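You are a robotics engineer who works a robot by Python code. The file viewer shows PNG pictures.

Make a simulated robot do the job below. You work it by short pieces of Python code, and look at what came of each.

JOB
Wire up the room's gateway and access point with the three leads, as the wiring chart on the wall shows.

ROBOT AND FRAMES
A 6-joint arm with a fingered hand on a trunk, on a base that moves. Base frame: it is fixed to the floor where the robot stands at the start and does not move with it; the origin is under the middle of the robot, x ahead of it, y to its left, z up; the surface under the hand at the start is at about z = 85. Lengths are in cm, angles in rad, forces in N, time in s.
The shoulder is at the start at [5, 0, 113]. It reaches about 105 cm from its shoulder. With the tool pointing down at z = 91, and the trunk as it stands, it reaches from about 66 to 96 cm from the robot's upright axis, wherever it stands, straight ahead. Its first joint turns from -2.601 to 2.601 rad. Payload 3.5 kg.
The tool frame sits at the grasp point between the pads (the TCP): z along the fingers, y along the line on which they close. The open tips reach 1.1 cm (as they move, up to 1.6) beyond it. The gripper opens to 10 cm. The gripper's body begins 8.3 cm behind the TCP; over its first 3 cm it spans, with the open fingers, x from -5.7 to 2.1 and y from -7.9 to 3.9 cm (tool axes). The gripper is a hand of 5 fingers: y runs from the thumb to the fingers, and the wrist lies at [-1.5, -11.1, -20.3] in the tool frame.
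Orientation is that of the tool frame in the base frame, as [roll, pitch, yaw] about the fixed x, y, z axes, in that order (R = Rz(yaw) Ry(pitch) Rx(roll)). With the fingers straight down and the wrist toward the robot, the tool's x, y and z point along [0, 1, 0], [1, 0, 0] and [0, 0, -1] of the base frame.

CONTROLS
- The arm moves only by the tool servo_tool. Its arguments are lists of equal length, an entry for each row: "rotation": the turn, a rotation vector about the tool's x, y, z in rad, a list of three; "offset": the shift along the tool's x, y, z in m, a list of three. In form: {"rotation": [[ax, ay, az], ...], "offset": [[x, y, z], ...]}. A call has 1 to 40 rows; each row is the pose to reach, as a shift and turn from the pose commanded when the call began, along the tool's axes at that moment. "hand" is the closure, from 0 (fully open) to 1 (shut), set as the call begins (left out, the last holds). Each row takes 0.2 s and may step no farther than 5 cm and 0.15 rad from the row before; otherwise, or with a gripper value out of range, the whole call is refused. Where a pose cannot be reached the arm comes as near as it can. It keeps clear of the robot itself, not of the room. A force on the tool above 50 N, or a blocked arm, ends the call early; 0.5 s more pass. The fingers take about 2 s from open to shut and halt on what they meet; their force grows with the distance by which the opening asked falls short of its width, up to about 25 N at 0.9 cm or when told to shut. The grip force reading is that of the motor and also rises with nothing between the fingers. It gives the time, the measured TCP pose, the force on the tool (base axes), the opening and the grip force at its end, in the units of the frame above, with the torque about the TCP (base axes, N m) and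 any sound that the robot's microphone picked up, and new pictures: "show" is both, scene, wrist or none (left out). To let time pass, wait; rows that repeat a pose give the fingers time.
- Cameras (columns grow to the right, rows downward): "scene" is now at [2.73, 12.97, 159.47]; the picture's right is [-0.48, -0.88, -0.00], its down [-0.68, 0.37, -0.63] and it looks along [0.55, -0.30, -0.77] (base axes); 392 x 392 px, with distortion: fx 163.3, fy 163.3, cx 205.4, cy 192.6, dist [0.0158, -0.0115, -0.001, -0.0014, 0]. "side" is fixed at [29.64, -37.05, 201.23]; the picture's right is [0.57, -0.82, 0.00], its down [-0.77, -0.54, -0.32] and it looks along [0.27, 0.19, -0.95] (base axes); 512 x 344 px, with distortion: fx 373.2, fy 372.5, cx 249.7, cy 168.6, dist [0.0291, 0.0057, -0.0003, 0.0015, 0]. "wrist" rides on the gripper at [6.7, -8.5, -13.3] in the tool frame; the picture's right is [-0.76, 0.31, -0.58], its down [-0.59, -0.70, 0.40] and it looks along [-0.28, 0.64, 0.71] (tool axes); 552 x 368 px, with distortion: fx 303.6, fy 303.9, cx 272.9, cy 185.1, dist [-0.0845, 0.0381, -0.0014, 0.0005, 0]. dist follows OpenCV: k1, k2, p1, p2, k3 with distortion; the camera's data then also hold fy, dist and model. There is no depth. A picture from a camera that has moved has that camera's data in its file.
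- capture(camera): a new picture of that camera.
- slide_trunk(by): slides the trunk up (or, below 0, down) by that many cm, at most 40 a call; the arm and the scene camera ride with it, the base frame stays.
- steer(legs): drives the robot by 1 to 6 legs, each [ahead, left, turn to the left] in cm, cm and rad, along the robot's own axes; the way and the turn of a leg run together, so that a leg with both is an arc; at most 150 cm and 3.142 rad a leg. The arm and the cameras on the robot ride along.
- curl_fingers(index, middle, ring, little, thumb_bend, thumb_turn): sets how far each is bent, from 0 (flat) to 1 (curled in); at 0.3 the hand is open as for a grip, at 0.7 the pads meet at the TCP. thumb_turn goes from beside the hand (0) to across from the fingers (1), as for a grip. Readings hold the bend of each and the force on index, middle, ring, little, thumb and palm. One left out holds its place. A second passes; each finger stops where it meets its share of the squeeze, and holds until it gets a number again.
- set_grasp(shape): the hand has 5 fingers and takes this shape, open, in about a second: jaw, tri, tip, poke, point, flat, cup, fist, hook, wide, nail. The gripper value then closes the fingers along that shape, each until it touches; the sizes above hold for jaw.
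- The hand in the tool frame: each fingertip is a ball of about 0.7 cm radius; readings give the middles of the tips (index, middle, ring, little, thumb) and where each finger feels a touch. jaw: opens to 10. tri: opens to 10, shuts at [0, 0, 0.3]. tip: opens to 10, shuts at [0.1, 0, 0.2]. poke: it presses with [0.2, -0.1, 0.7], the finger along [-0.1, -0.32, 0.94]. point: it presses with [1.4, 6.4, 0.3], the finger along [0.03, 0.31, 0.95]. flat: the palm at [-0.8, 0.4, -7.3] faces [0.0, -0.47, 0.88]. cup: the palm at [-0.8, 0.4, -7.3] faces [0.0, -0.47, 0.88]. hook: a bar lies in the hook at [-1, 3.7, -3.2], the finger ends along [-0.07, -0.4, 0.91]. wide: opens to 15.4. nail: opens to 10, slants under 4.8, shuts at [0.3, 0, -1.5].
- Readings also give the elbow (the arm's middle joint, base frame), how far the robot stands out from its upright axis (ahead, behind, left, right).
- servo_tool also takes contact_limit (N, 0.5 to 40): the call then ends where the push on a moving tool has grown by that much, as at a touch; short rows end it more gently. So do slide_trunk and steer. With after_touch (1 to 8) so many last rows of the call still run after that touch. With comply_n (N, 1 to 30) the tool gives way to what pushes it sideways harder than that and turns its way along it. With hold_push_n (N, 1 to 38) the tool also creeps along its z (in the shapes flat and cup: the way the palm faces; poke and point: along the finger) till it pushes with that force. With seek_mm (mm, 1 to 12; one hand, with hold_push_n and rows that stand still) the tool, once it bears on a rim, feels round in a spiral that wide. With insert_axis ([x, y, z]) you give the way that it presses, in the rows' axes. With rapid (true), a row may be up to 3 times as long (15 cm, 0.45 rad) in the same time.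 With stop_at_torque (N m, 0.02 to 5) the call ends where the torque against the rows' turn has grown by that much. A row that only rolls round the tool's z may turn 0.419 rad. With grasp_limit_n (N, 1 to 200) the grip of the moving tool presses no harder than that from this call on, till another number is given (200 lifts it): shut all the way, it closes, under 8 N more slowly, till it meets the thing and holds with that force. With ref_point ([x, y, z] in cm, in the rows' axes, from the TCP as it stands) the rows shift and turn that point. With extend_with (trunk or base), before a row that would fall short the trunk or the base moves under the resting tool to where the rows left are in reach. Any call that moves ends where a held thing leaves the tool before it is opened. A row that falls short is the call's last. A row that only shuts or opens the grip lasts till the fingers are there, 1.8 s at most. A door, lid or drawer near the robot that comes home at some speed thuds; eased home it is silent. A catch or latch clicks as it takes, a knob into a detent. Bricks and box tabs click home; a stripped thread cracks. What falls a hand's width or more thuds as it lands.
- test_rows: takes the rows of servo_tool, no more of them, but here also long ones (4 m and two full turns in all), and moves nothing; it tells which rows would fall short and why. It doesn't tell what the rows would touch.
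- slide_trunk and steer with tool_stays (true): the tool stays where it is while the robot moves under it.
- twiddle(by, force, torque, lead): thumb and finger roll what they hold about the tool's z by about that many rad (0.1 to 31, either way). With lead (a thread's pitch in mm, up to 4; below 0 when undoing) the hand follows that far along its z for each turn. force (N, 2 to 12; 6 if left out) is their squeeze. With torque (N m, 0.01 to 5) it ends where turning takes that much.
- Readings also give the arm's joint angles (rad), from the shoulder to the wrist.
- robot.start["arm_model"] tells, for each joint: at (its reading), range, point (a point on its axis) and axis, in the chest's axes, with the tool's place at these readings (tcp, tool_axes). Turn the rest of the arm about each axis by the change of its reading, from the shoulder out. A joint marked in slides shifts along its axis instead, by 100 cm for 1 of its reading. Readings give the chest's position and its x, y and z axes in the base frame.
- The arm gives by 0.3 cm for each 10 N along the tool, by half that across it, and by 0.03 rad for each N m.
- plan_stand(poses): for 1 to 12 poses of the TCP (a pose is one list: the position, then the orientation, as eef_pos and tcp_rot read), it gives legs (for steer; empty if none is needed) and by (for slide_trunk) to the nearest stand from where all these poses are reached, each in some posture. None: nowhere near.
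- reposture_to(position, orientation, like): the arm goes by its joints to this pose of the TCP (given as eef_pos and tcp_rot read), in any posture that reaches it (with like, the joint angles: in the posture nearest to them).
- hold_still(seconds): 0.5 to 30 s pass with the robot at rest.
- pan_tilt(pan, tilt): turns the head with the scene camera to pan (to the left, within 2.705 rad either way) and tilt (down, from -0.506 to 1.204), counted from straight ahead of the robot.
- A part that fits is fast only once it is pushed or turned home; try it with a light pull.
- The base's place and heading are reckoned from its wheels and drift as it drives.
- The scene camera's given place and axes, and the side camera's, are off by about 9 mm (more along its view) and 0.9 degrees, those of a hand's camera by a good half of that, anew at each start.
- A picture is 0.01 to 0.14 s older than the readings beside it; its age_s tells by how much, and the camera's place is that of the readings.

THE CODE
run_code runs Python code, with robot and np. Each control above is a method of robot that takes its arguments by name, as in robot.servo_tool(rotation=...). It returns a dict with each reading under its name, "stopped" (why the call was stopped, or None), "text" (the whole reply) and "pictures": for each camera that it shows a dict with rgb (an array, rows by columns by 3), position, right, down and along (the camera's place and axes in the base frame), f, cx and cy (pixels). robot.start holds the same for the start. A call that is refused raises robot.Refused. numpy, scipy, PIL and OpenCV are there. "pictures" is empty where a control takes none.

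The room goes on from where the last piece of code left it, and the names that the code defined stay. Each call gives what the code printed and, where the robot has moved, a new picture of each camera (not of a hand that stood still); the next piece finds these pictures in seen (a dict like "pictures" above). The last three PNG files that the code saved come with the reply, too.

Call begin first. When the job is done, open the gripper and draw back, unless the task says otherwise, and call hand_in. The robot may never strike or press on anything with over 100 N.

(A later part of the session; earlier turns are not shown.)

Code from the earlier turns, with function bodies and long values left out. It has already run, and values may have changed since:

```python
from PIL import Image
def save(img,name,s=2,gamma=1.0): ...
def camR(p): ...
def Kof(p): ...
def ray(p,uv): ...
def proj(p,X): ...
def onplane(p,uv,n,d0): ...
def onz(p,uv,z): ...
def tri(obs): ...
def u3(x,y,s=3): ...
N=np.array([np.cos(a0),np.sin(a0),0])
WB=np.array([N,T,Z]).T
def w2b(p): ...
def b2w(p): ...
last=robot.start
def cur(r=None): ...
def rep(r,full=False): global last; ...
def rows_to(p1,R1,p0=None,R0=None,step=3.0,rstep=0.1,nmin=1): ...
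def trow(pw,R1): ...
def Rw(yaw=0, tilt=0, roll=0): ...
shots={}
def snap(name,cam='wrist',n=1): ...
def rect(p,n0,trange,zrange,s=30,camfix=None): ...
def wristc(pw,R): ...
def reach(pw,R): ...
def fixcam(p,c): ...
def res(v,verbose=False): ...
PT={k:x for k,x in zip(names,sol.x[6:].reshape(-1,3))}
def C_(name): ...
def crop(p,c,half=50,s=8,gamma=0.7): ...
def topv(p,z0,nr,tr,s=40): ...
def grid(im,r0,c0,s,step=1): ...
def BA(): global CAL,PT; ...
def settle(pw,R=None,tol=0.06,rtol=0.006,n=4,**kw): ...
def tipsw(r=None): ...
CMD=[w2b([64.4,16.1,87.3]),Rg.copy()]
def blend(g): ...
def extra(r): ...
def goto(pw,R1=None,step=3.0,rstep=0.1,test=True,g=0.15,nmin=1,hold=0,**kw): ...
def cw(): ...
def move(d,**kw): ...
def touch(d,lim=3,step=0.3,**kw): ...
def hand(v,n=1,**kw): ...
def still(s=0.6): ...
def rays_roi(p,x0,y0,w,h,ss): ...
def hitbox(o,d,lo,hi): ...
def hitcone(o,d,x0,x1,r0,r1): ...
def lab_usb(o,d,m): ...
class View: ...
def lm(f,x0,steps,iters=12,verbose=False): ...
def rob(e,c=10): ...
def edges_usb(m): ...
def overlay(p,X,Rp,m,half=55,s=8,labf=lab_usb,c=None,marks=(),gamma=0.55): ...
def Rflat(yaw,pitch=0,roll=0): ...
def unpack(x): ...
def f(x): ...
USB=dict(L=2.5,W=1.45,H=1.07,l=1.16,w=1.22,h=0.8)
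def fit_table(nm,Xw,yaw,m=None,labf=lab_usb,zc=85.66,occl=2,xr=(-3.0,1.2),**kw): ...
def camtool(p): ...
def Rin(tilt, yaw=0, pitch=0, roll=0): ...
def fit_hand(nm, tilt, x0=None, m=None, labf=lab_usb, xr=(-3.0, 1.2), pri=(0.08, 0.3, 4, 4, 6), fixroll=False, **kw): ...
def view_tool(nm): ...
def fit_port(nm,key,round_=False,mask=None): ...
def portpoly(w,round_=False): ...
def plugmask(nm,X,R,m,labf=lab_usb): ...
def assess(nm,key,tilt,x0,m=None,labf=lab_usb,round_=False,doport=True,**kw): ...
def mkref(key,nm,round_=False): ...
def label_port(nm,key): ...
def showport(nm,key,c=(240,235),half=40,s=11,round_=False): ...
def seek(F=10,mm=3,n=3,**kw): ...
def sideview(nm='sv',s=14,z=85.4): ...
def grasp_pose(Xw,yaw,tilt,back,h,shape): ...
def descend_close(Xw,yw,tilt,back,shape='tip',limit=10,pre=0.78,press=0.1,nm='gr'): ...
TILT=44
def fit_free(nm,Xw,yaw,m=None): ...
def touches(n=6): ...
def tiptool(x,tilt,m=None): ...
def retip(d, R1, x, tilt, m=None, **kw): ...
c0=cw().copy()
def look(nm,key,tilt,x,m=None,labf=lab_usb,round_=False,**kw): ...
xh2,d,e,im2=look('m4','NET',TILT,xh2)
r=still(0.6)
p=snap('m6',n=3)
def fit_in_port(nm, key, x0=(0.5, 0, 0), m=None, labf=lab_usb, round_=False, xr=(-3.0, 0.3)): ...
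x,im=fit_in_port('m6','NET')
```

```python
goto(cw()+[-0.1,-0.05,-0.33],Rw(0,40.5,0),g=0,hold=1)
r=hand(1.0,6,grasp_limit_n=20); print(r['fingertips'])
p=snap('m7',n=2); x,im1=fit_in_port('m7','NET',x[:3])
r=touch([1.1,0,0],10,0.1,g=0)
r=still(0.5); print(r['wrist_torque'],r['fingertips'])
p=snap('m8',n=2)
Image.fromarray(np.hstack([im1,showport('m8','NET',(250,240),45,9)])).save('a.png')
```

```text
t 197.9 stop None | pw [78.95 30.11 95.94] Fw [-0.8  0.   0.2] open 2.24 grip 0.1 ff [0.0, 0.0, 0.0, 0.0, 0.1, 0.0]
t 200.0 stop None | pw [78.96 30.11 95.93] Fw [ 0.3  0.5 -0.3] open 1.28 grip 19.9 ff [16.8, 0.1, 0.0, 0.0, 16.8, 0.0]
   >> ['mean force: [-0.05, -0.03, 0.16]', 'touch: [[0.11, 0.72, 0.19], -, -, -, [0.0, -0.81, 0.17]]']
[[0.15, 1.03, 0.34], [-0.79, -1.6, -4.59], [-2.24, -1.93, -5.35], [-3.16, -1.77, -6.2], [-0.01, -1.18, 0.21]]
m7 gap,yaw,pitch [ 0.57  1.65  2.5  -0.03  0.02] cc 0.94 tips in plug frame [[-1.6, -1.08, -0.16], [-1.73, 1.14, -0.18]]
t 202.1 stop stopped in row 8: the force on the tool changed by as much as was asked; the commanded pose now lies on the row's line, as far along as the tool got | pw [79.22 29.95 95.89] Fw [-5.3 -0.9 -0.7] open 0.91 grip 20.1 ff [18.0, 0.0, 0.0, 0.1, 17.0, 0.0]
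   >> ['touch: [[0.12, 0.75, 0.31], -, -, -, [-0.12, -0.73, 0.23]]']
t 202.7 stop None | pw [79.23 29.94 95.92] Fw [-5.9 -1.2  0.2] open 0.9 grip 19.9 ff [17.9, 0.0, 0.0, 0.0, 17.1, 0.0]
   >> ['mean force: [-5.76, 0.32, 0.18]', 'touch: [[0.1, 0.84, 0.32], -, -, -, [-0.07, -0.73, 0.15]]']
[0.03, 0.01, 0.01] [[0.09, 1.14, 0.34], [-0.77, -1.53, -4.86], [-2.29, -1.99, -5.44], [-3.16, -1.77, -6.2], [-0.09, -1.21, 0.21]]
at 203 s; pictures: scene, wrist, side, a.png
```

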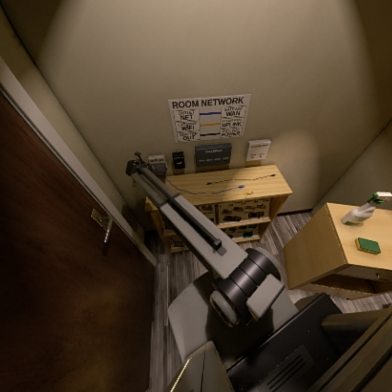

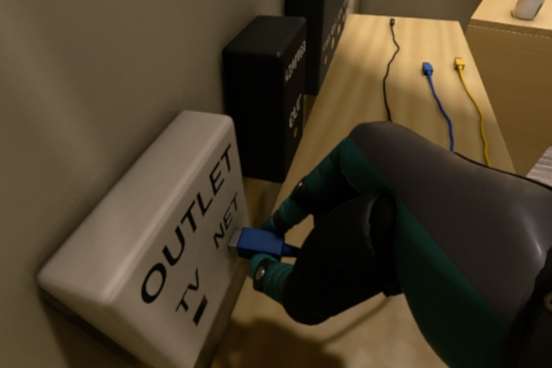

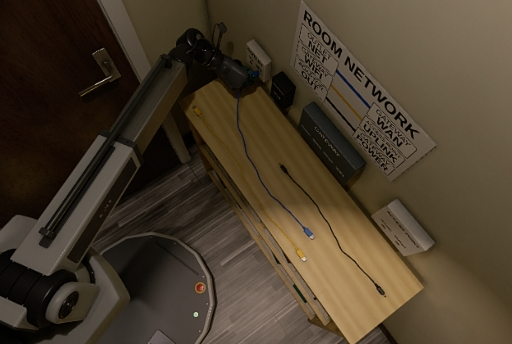

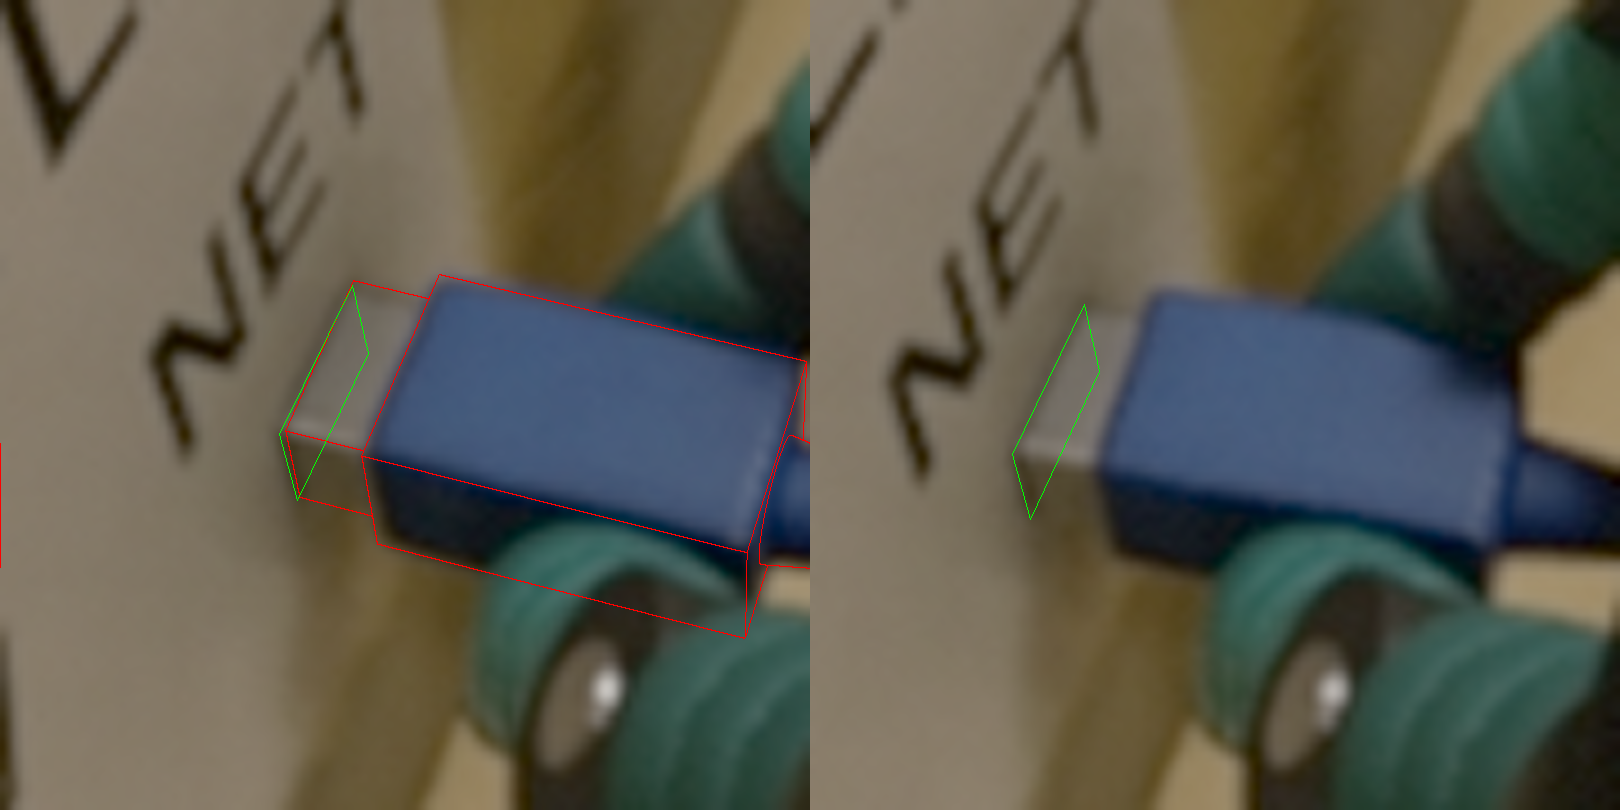

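```python
x,im0=fit_in_port('m8','NET',[0.55,5,2])
goto(cw()+[-0.12,0.15,0.08],Rw(0,40.5,0),g=0,hold=2)
r=still(0.5); print(r['wrist_torque'],r['fingertips'])
p=snap('m9',n=2); x,im1=fit_in_port('m9','NET',[0.55,2,1])
Image.fromarray(np.hstack([im0,im1])).save('a.png')
```

```text
m8 gap,yaw,pitch [ 0.5   5.78  3.08 -0.03  0.01] cc 0.95 tips in plug frame [[-1.66, -1.07, -0.06], [-1.63, 1.29, -0.09]]
t 203.3 stop None | pw [79.07 30.13 95.85] Fw [-3.2 -2.   0.4] open 0.9 grip 20.5 ff [18.4, 0.1, 0.1, 0.0, 16.0, 0.0]
   >> ['mean force: [-4.03, -0.99, -0.26]', 'touch: [[0.08, 0.77, 0.29], -, -, -, [-0.02, -0.76, 0.23]]']
t 203.8 stop None | pw [79.07 30.14 95.85] Fw [-3.  -2.3  0. ] open 0.9 grip 19.7 ff [18.3, 0.1, 0.1, 0.1, 16.1, 0.1]
   >> ['mean force: [-3.62, -1.11, -0.05]', 'touch: [[0.08, 0.78, 0.23], -, -, -, [0.02, -0.72, 0.23]]']
[-0.01, -0.01, -0.06] [[0.09, 1.14, 0.34], [-0.77, -1.53, -4.86], [-2.29, -1.99, -5.44], [-3.16, -1.77, -6.2], [-0.02, -1.23, 0.16]]
m9 gap,yaw,pitch [ 0.44  3.9   3.94 -0.02  0.01] cc 0.92 tips in plug frame [[-1.65, -1.17, -0.27], [-1.68, 1.21, -0.2]]
at 204 s; pictures: scene, wrist, side, a.png
```

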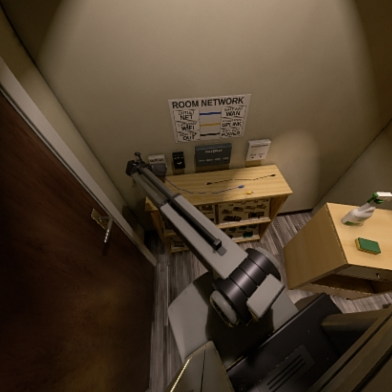

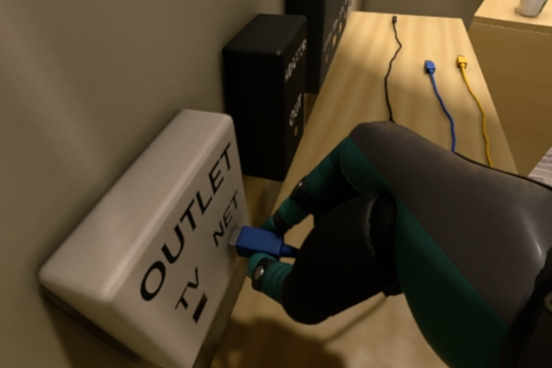

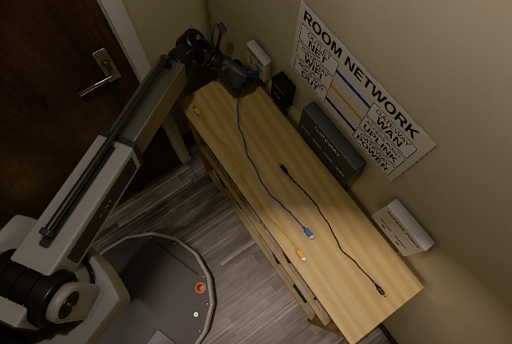

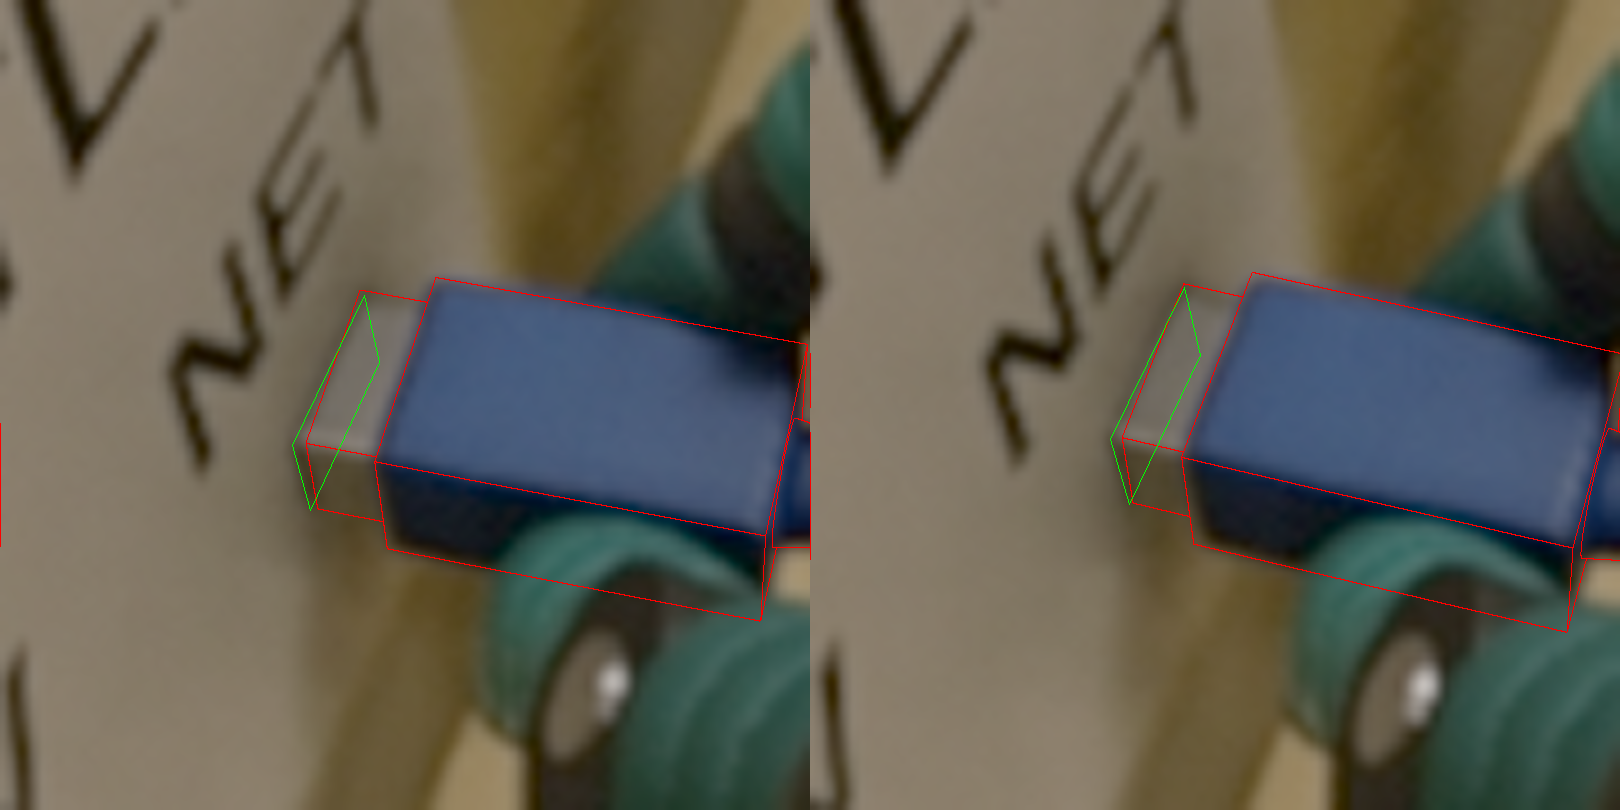

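```python
def wiggle(F,amp=0.1,n=16,per=8,centre=(0,0),**kw):
    R0=CMD[1]; of=[]
    for i in range(1,n+1):
        a=2*np.pi*i/per; k=min(1,i/2,(n-i)/2); of.append((R0.T@w2b([0,centre[0]+k*amp*np.sin(a),centre[1]+k*amp*np.cos(a)])/100).tolist())
    of+=[of[-1]]*2
    c=cw()+[0,centre[0],centre[1]]
    r=rep(robot.servo_tool(rotation=[[0,0,0]]*len(of),offset=of,hold_push_n=F,insert_axis=(R0.T@N).tolist(),**kw)); extra(r)
    CMD[0]=w2b([b2w(cur()[0])[0]+F*0.02,c[1],c[2]]); return r
move([0,0.08,0.17],g=0,hold=2)
r=wiggle(9,0.1); print(r['wrist_torque'],r['fingertips'],r['tcp_rot'])
p=snap('m10',n=2); x,im1=fit_in_port('m10','NET',[0.3,1,1])
Image.fromarray(np.hstack([crop(p,(250,240),45,9,0.55)[0],im1])).save('a.png')
```

```text
t 204.5 stop None | pw [79.09 30.14 95.98] Fw [-2.3 -2.2 -0.2] open 0.89 grip 20.3 ff [18.3, 0.0, 0.1, 0.1, 15.9, 0.1]
   >> ['mean force: [-3.53, -1.42, -0.73]', 'touch: [[0.16, 0.79, 0.25], -, -, -, [0.05, -0.74, 0.19]]']
t 208.4 stop None | pw [79.28 30.13 96.09] Fw [-7.  -2.9 -1.4] open 0.88 grip 19.5 ff [18.5, 0.1, 0.0, 0.1, 16.1, 0.1]
   >> ['mean force: [-9.09, 0.59, -1.68]', 'touch: [[0.06, 0.85, 0.33], -, -, -, [-0.01, -0.74, 0.17]]']
[0.0, 0.04, -0.08] [[0.09, 1.14, 0.34], [-0.77, -1.53, -4.86], [-2.29, -1.99, -5.44], [-3.16, -1.77, -6.2], [-0.02, -1.23, 0.16]] [-3.138, -0.703, -0.355]
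m10 gap,yaw,pitch [ 0.36  1.44 -0.13 -0.02  0.01] cc 0.90 tips in plug frame [[-1.51, -1.23, -0.3], [-1.64, 1.15, -0.24]]
at 208 s; pictures: scene, wrist, side, a.png
```

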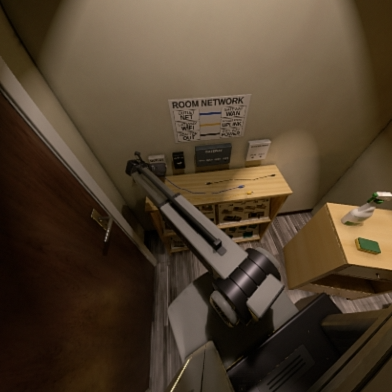

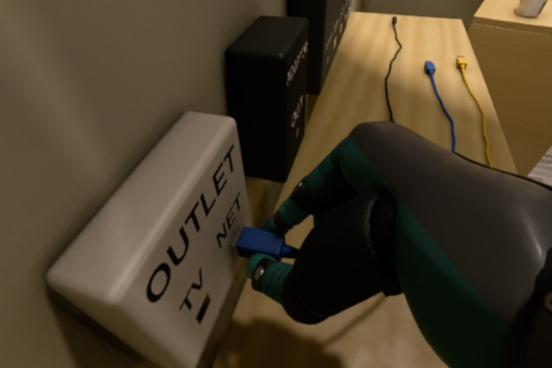

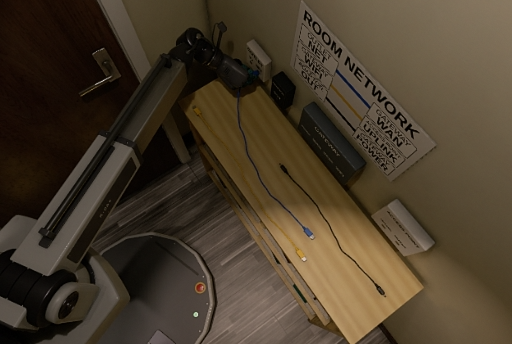

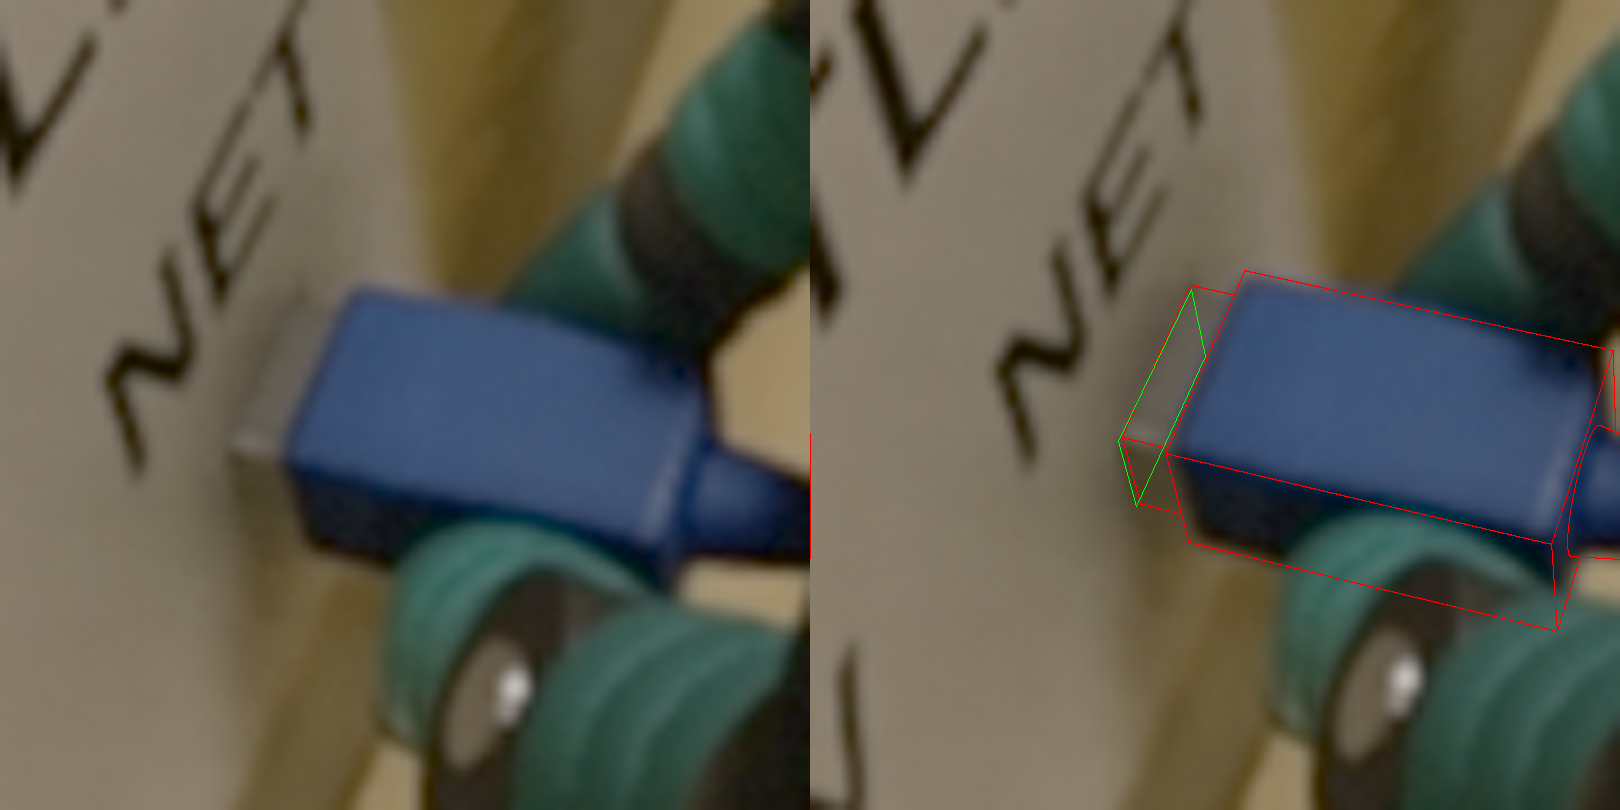

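```python
r=wiggle(14,0.06,n=8,centre=(-0.05,-0.04)); print(r['wrist_torque'],r['fingertips'],r['tcp_rot'])
p=snap('m11',n=2); x,im1=fit_in_port('m11','NET',[0.2,1,1])
Image.fromarray(np.hstack([crop(p,(250,240),45,9,0.55)[0],im1])).save('a.png')
```

```text
t 210.6 stop None | pw [79.81 30.16 96.03] Fw [-12.8  -2.5  -2.5] open 0.99 grip 19.6 ff [19.0, 0.1, 0.0, 0.1, 16.6, 0.1]
   >> ['mean force: [-11.96, 1.65, -2.28]', 'touch: [[0.04, 0.79, 0.32], -, -, -, [0.06, -0.68, 0.17]]', 'heard: snap']
[0.01, 0.03, -0.02] [[0.05, 1.1, 0.36], [-0.77, -1.53, -4.86], [-2.29, -1.99, -5.44], [-3.16, -1.77, -6.2], [-0.02, -1.23, 0.16]] [-3.138, -0.703, -0.355]
m11 gap,yaw,pitch [-0.01  0.97  1.   -0.01  0.01] cc 0.94 tips in plug frame [[-1.55, -1.07, -0.11], [-1.68, 1.26, 0.01]]
at 211 s; pictures: scene, wrist, side, a.png
```

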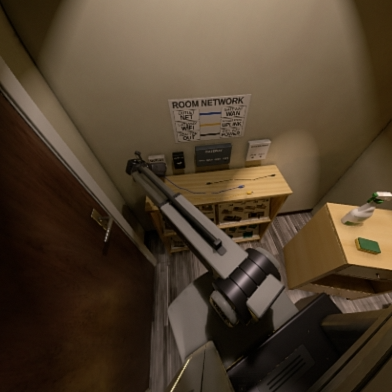

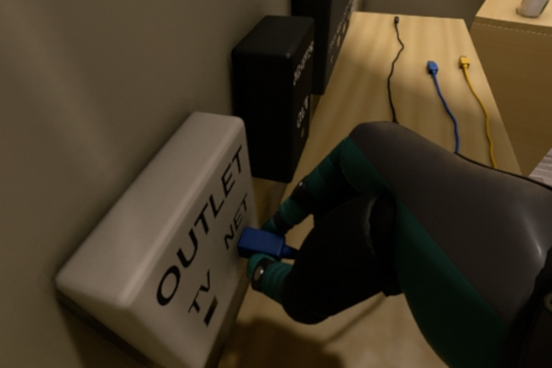

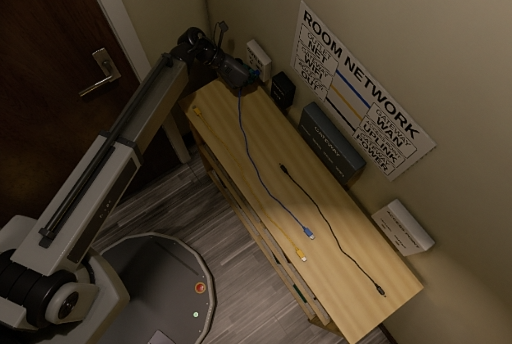

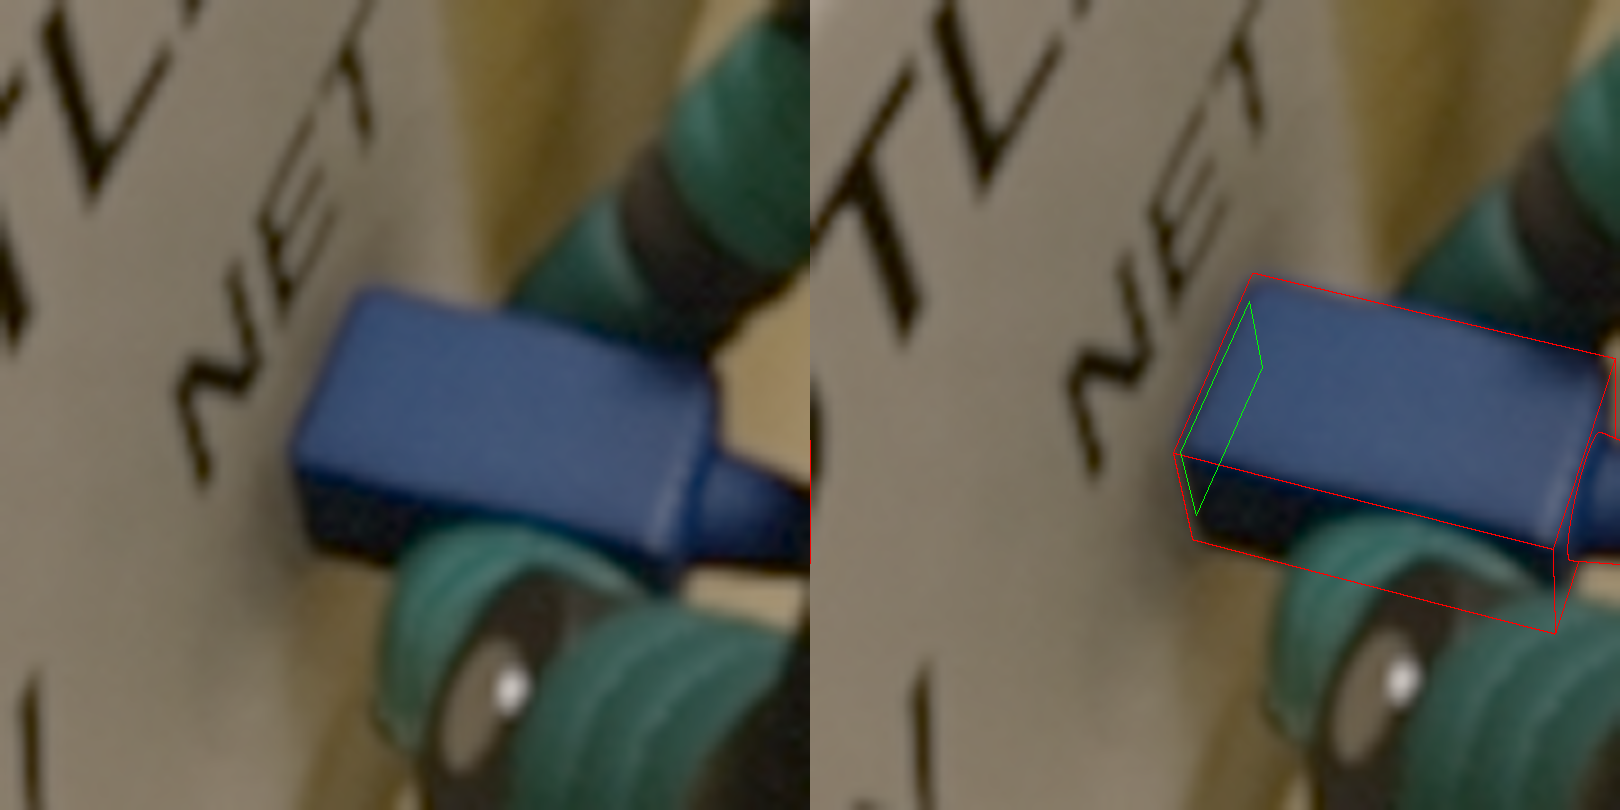

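```python
def meanF(r): return b2w(r['mean force'])
def pull_test(target=2.5,nmax=10):
    for i in range(nmax):
        r=still(0.5) if i==0 else r
        F=meanF(r)
        if F[0]>=target: break
        d=np.clip((target+0.5-F[0])*0.018,0.04,0.15)
        r=move([-d,np.clip(F[1]*0.008,-.04,.04),np.clip(F[2]*0.008,-.04,.04)],g=0,hold=3,test=False)
    print('pull',meanF(r)); return r
r=pull_test()
p=snap('m12',n=2); x,im1=fit_in_port('m12','NET',[0.05,1,1])
move([0.06,0,0],g=0)
hand(0.72,4)
move([-0.5,0,3.0],step=0.5)
move([-4,0,3.0],step=1)
p=snap('m13',n=2)
Image.fromarray(im1).save('a.png'); save(p['rgb'],'b.png',2,0.7)
Image.fromarray(sideview()).save('c.png')
```

```text
t 211.1 stop None | pw [79.81 30.16 96.03] Fw [-11.4  -2.   -2. ] open 0.99 grip 20.1 ff [18.9, 0.0, 0.1, 0.0, 16.6, 0.0]
   >> ['mean force: [-12.41, 2.03, -2.81]', 'touch: [[0.05, 0.77, 0.32], -, -, -, [-0.14, -0.76, 0.2]]']
t 212.0 stop None | pw [79.78 30.13 95.99] Fw [-10.4  -1.2  -1.3] open 0.99 grip 20.1 ff [18.8, 0.0, 0.0, 0.0, 17.6, 0.1]
   >> ['mean force: [-10.1, 2.39, -0.88]', 'touch: [[0.19, 0.74, 0.28], -, -, -, [-0.01, -0.82, 0.21]]']
t 212.9 stop None | pw [79.58 30.15 96.01] Fw [-7.4 -0.8 -1. ] open 0.95 grip 20.0 ff [18.2, 0.1, 0.0, 0.0, 17.3, 0.1]
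   >> ['mean force: [-6.91, 1.85, -1.57]', 'touch: [[0.06, 0.78, 0.35], -, -, -, [0.03, -0.84, 0.17]]']
t 213.8 stop None | pw [79.54 30.15 95.99] Fw [-4.6 -1.4 -1.1] open 0.95 grip 19.9 ff [18.5, 0.0, 0.1, 0.1, 17.0, 0.1]
   >> ['mean force: [-4.93, 0.68, -1.41]', 'touch: [[0.09, 0.65, 0.35], -, -, -, [0.1, -0.79, 0.16]]']
t 214.7 stop None | pw [79.55 30.19 95.95] Fw [-2.3 -1.8 -0.7] open 0.95 grip 19.8 ff [18.5, 0.0, 0.0, 0.0, 16.8, 0.2]
   >> ['mean force: [-3.01, -0.95, -1.03]', 'touch: [[0.24, 0.66, 0.34], -, -, -, [0.1, -0.8, 0.26]]']
t 215.6 stop None | pw [79.54 30.19 95.94] Fw [-0.8 -1.3 -0.8] open 0.95 grip 20.1 ff [18.4, 0.0, 0.1, 0.0, 16.6, 0.0]
   >> ['mean force: [-2.2, -0.92, -0.53]', 'touch: [[0.19, 0.7, 0.34], -, -, -, [0.05, -0.81, 0.25]]']
t 216.5 stop None | pw [79.51 30.16 95.93] Fw [ 1.5 -0.4 -0.5] open 0.95 grip 20.3 ff [17.8, 0.0, 0.0, 0.0, 17.3, 0.0]
   >> ['mean force: [0.95, -0.67, -0.21]', 'touch: [[0.14, 0.69, 0.35], -, -, -, [0.15, -0.81, 0.22]]']
t 217.4 stop None | pw [79.57 30.08 95.81] Fw [ 1.6 -0.5  0.8] open 0.98 grip 20.3 ff [18.3, 0.1, 0.0, 0.0, 16.5, 0.1]
   >> ['mean force: [1.03, -2.25, 0.45]', 'touch: [[0.22, 0.69, 0.35], -, -, -, [0.02, -0.76, 0.23]]']
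t 218.3 stop None | pw [79.54 30.06 95.79] Fw [ 4.3 -1.5  0. ] open 0.96 grip 20.2 ff [17.7, 0.0, 0.0, 0.1, 16.8, 0.1]
   >> ['mean force: [3.29, -2.34, 0.52]', 'touch: [[0.23, 0.75, 0.23], -, -, -, [0.11, -0.8, 0.22]]']
pull [ 3.891 -1.078  0.52 ]
m12 gap,yaw,pitch [-0.05  1.23  3.24 -0.01 -0.  ] cc 0.91 tips in plug frame [[-1.66, -1.29, -0.39], [-1.82, 1.1, -0.31]]
t 218.6 stop None | pw [79.54 30.06 95.79] Fw [ 3.6 -1.4  0.9] open 0.96 grip 20.3 ff [17.8, 0.0, 0.1, 0.0, 16.8, 0.1]
   >> ['touch: [[0.2, 0.67, 0.28], -, -, -, [0.03, -0.83, 0.19]]']
t 221.3 stop None | pw [79.51 30.08 95.87] Fw [-0.8  0.4  0.5] open 2.69 grip 0.2 ff [0.1, 0.0, 0.0, 0.0, 0.1, 0.1]
   >> ['mean force: [0.76, -0.08, 0.47]']
t 223.1 stop None | pw [78.95 30.17 99.01] Fw [-0.5 -0.4 -0.9] open 2.69 grip 0.1 ff [0.0, 0.0, 0.0, 0.0, 0.0, 0.0]
t 224.7 stop None | pw [ 74.74  30.14 101.94] Fw [0.8 0.2 0.4] open 2.69 grip 0.0 ff [0.1, 0.0, 0.0, 0.0, 0.1, 0.0]
at 225 s; pictures: scene, wrist, side, a.png, b.png, c.png
```

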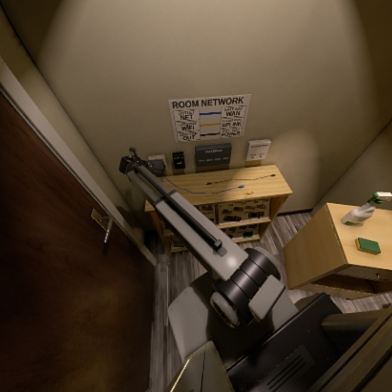

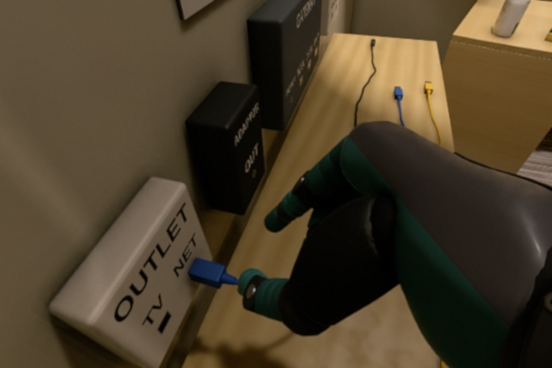

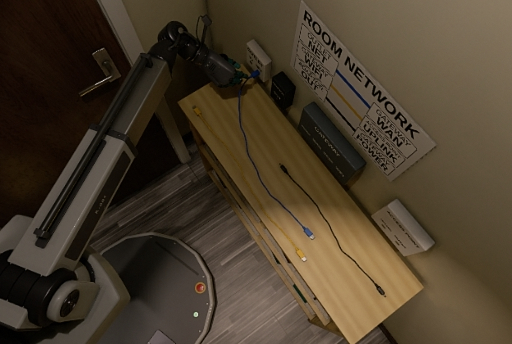

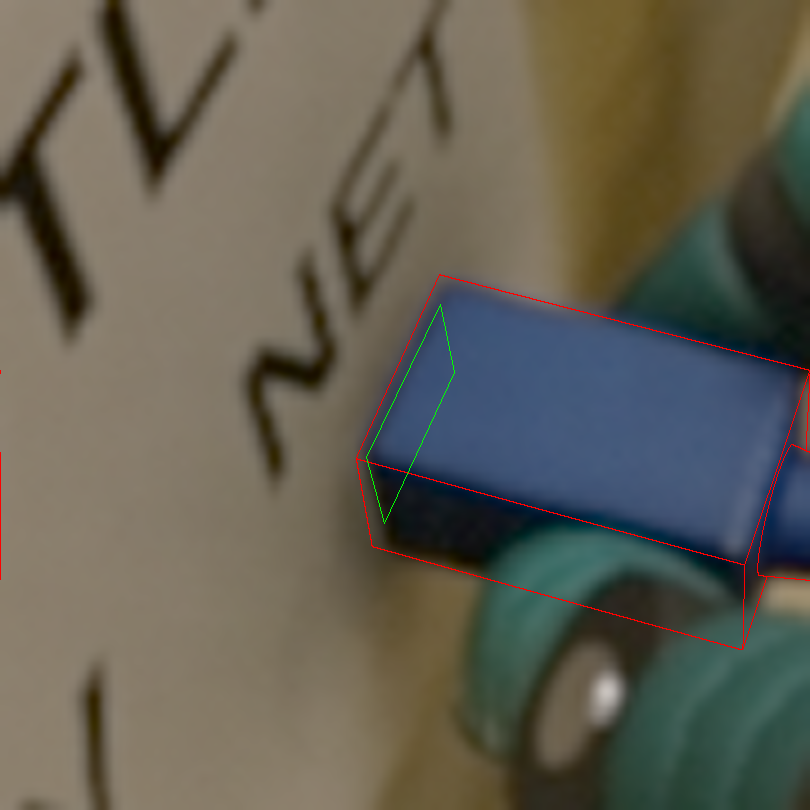

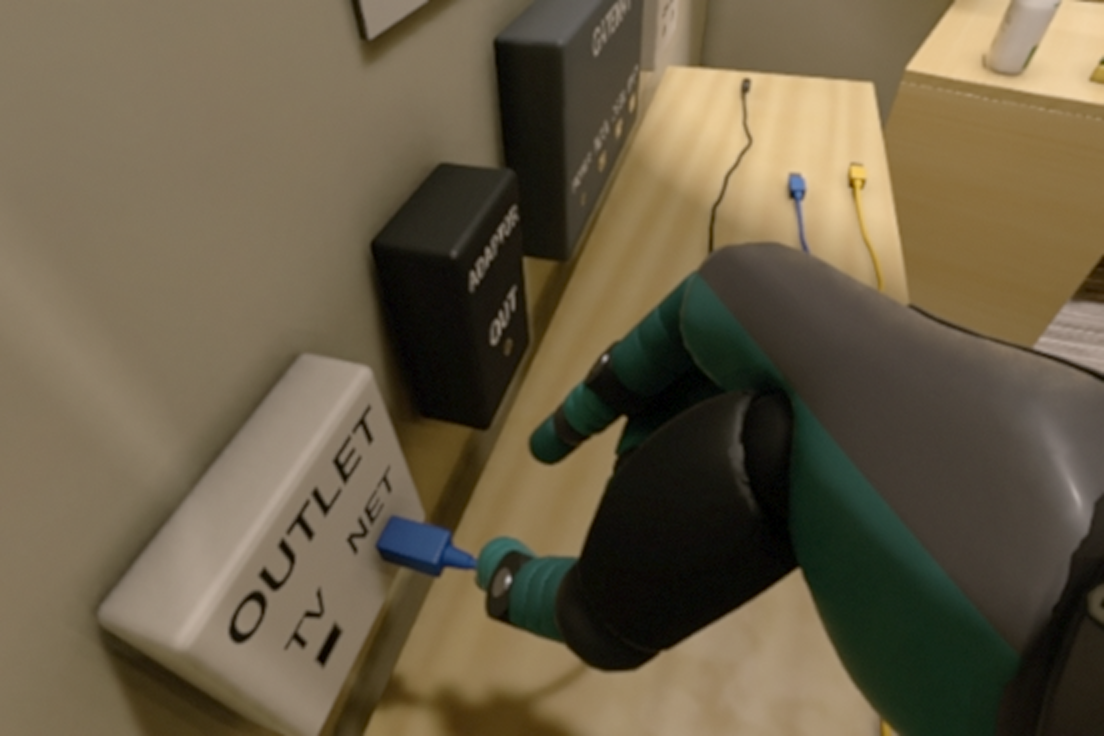

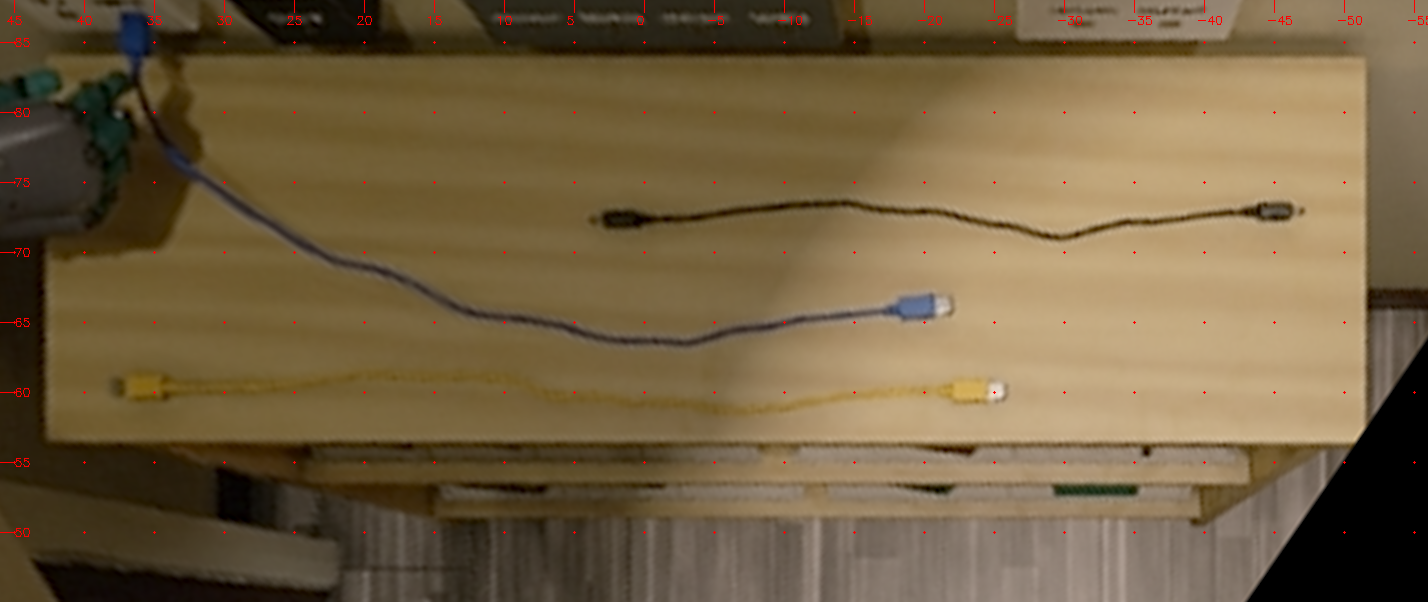

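```python
goto([72,16,101],Rw(45,25,0))
goto([73,-2,93],Rw(90,10,0))
goto([73.5,-3,90],Rw(90,5,0),hold=1)
p=snap('k1',n=3)
goto([72.8,-3,88.5],Rw(90,35,0),hold=1)
p=snap('k2',n=3)
ims=[]
for nm in ['k1','k2']:
    q=C_(nm); c=proj(q,w2b([72,1.5,85.6]))[0]; im,info=crop(q,c,45,9,0.5); ims.append(im); print(nm,info)
Image.fromarray(np.hstack(ims)).save('a.png')
Image.fromarray(np.hstack([grid(topv(C_(nm),85.6,(75.5,68.5),(6,-3),80),75.5,6,80) for nm in ['k1','k2']])).save('b.png')
```

```text
t 227.1 stop None | pw [ 72.27  15.9  100.89] Fw [ 0.9 -0.2 -0.2] open 2.68 grip 0.2 ff [0.0, 0.0, 0.0, 0.0, 0.0, 0.1]
t 229.4 stop None | pw [73.27 -1.91 92.95] Fw [-0.2  1.  -0.5] open 2.68 grip 0.1 ff [0.0, 0.0, 0.0, 0.1, 0.1, 0.0]
t 230.4 stop None | pw [73.66 -2.89 90.11] Fw [ 0.2 -0.5 -0.5] open 2.68 grip 0.2 ff [0.1, 0.0, 0.0, 0.0, 0.1, 0.1]
t 232.2 stop None | pw [72.88 -3.03 88.47] Fw [-0.2 -0.3  0.4] open 2.68 grip 0.0 ff [0.0, 0.1, 0.1, 0.1, 0.0, 0.1]
k1 (123, 211, 9)
k2 (154, 214, 9)
at 232 s; pictures: scene, wrist, side, a.png, b.png
```

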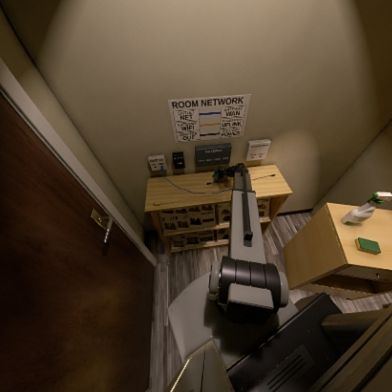

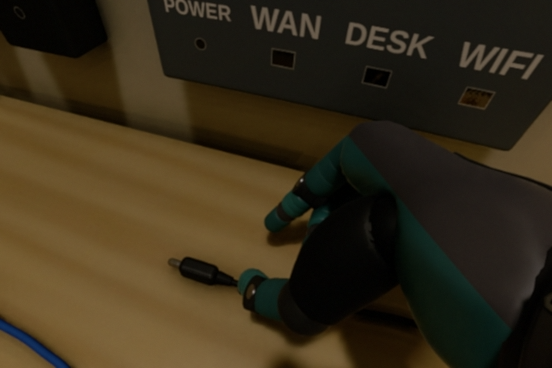

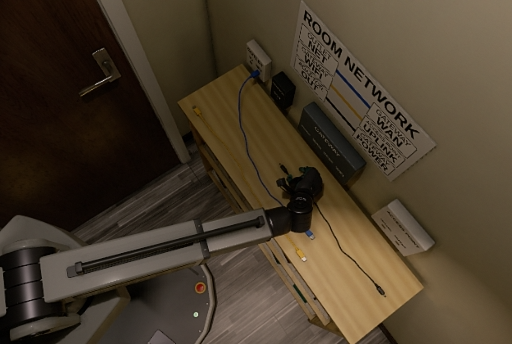

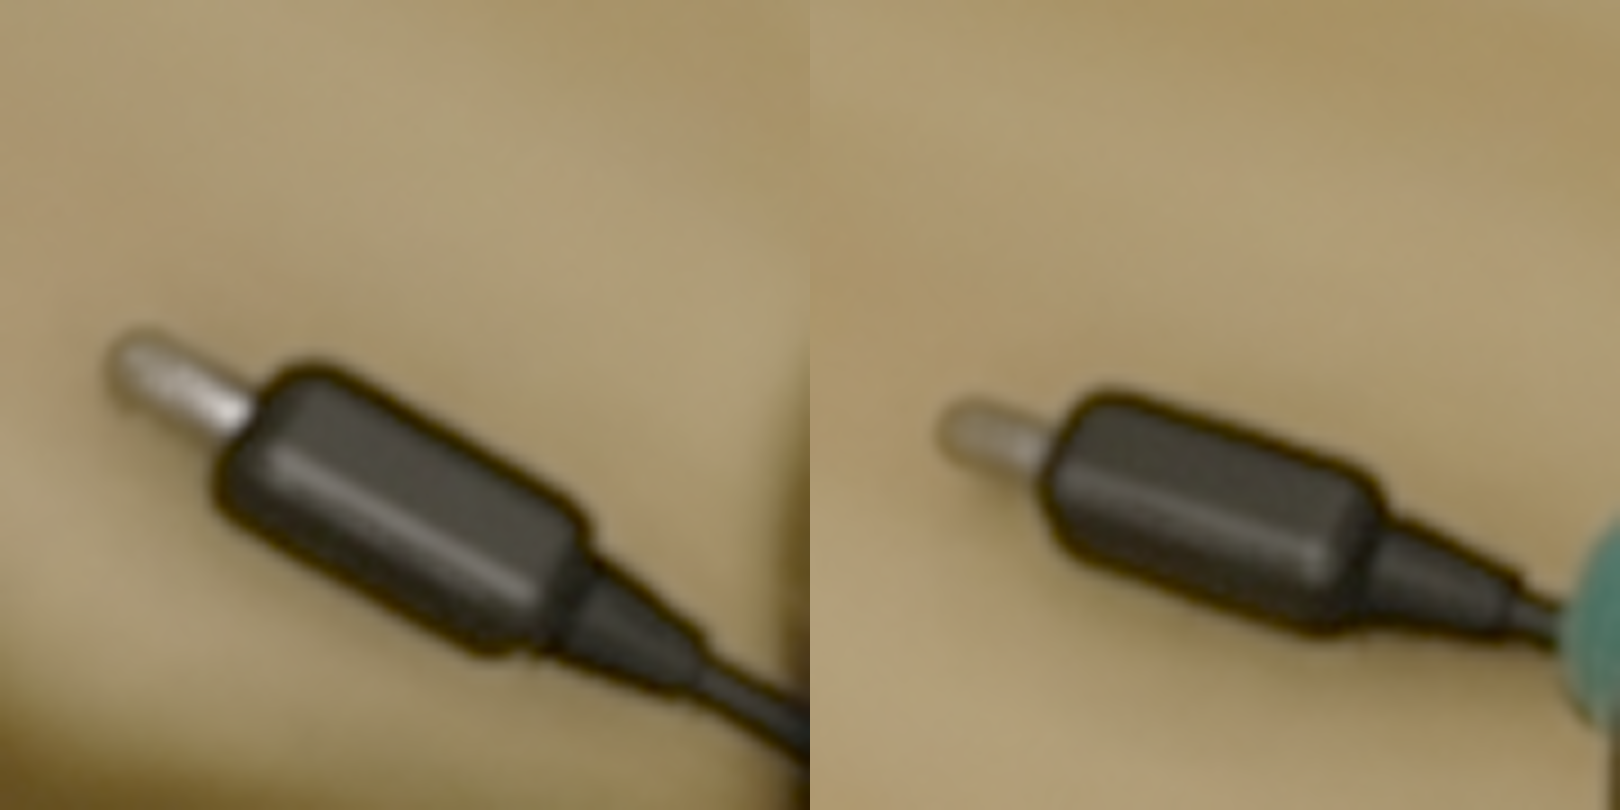

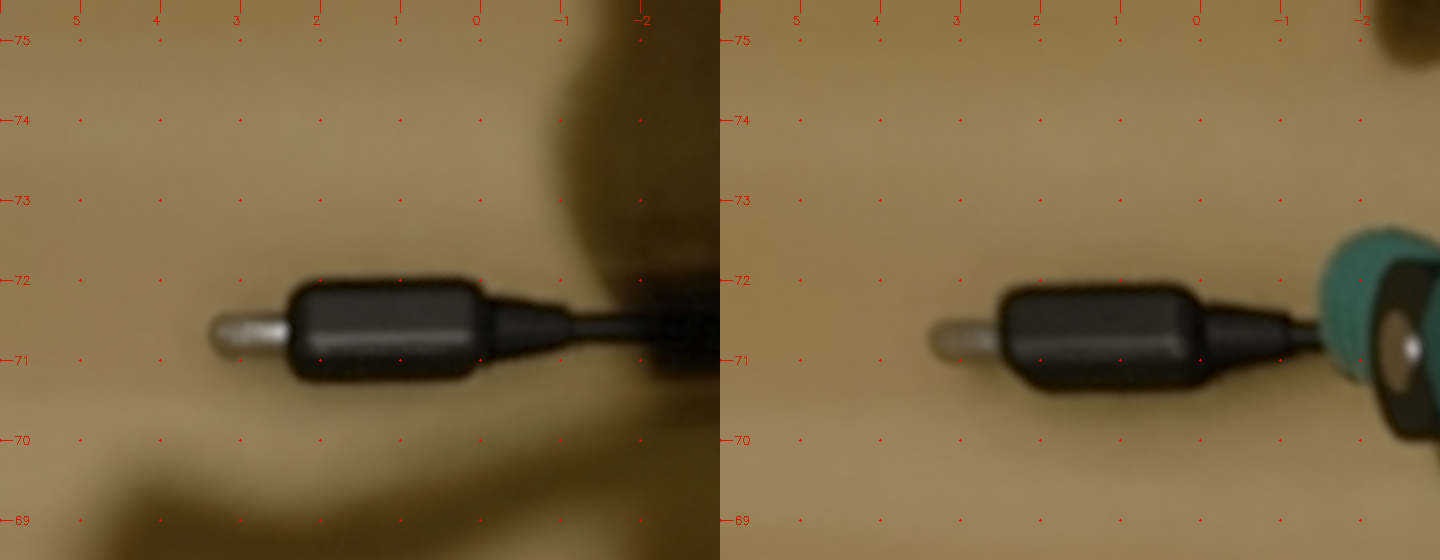

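```python
def rbox_hit(o,d,lo,hi,r):
    dn=d/np.linalg.norm(d,axis=1,keepdims=True); o=o.astype(np.float32); lo=np.array(lo,np.float32); hi=np.array(hi,np.float32)
    t=dn@((lo+hi)/2-o)
    for i in range(7):
        c=np.clip(o+dn*t[:,None],lo,hi); t=((c-o)*dn).sum(1)
    dist=np.linalg.norm(o+dn*t[:,None]-c,axis=1)
    return np.where(dist<r,(t-np.sqrt(np.maximum(r*r-dist*dist,0)))/np.linalg.norm(d,axis=1),np.inf)
def lab_dc(o,d,m):
    r=m['r']; h=m['W']/2-r; rp=m['w']/2
    Ts=np.array([rbox_hit(o,d,[-m['L']+r,-h,-h],[-r,h,h],r),rbox_hit(o,d,[-0.3,0,0],[max(m['l']-rp,-0.29),0,0],rp),hitcone(o,d,-m['L']-1.1,-m['L']+0.1,0.24,0.42)[0]])
    i=Ts.argmin(0); return np.where(np.isfinite(Ts.min(0)),np.array([1,2,3])[i],0),4
DC=dict(L=2.42,W=1.05,r=0.28,l=1.0,w=0.55)
X0=w2b([71.3,2.42,85.6]);R0=Rflat(91)
V=[View(C_(n),X0,R0,DC,lab_dc,occl=2,xr=(-3.4,1.1)) for n in ['k1','k2']]
keys=list(DC)
def unpack(x): return dict(zip(keys,x[:5])),Rflat(x[5]),[X0+WB@np.r_[x[6+2*i:8+2*i],0] for i in range(2)]
def f(x):
    m,R,Xs=unpack(x); return np.concatenate([rob(v.res(X,R,m)) for v,X in zip(V,Xs)])
x,r,sd=lm(f,np.r_[[DC[k] for k in keys],91,np.zeros(4)],[0.04]*5+[0.6]+[0.03]*4,8)
print(x,sd,np.sqrt(np.mean(r**2)))
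m,R,Xs=unpack(x); DC={k:round(float(v),3) for k,v in m.items()}; print(DC,b2w(np.array(Xs)))
Image.fromarray(np.hstack([overlay(V[i].p,Xs[i],R,m,50,8,lab_dc) for i in(0,1)])).save('a.png')
Xw=b2w(np.mean(Xs,0)); yw=x[5]
for nm,k in [('k2','POWER'),('k2','WAN'),('k2','WIFI'),('m13','OUT')]: print(nm,k,fit_port(nm,k,k in('POWER','OUT'))-b2w(PT[k]))
```

```text
[ 2.764  1.26   0.569  0.889  0.608 90.878  0.045  0.127 -0.058  0.069] [0.015 0.009 0.015 0.019 0.022 0.114 0.004 0.008 0.005 0.01 ] 4.825994540312359
{'L': 2.764, 'W': 1.26, 'r': 0.569, 'l': 0.889, 'w': 0.608} [[71.345  2.547 85.6  ]
 [71.242  2.489 85.6  ]]
k2 POWER [ 0.     0.032 -0.013]
k2 WAN [0.    0.018 0.006]
k2 WIFI [ 0.    -0.029  0.037]
m13 OUT [0.    0.353 0.374]
at 232 s; pictures: a.png
```

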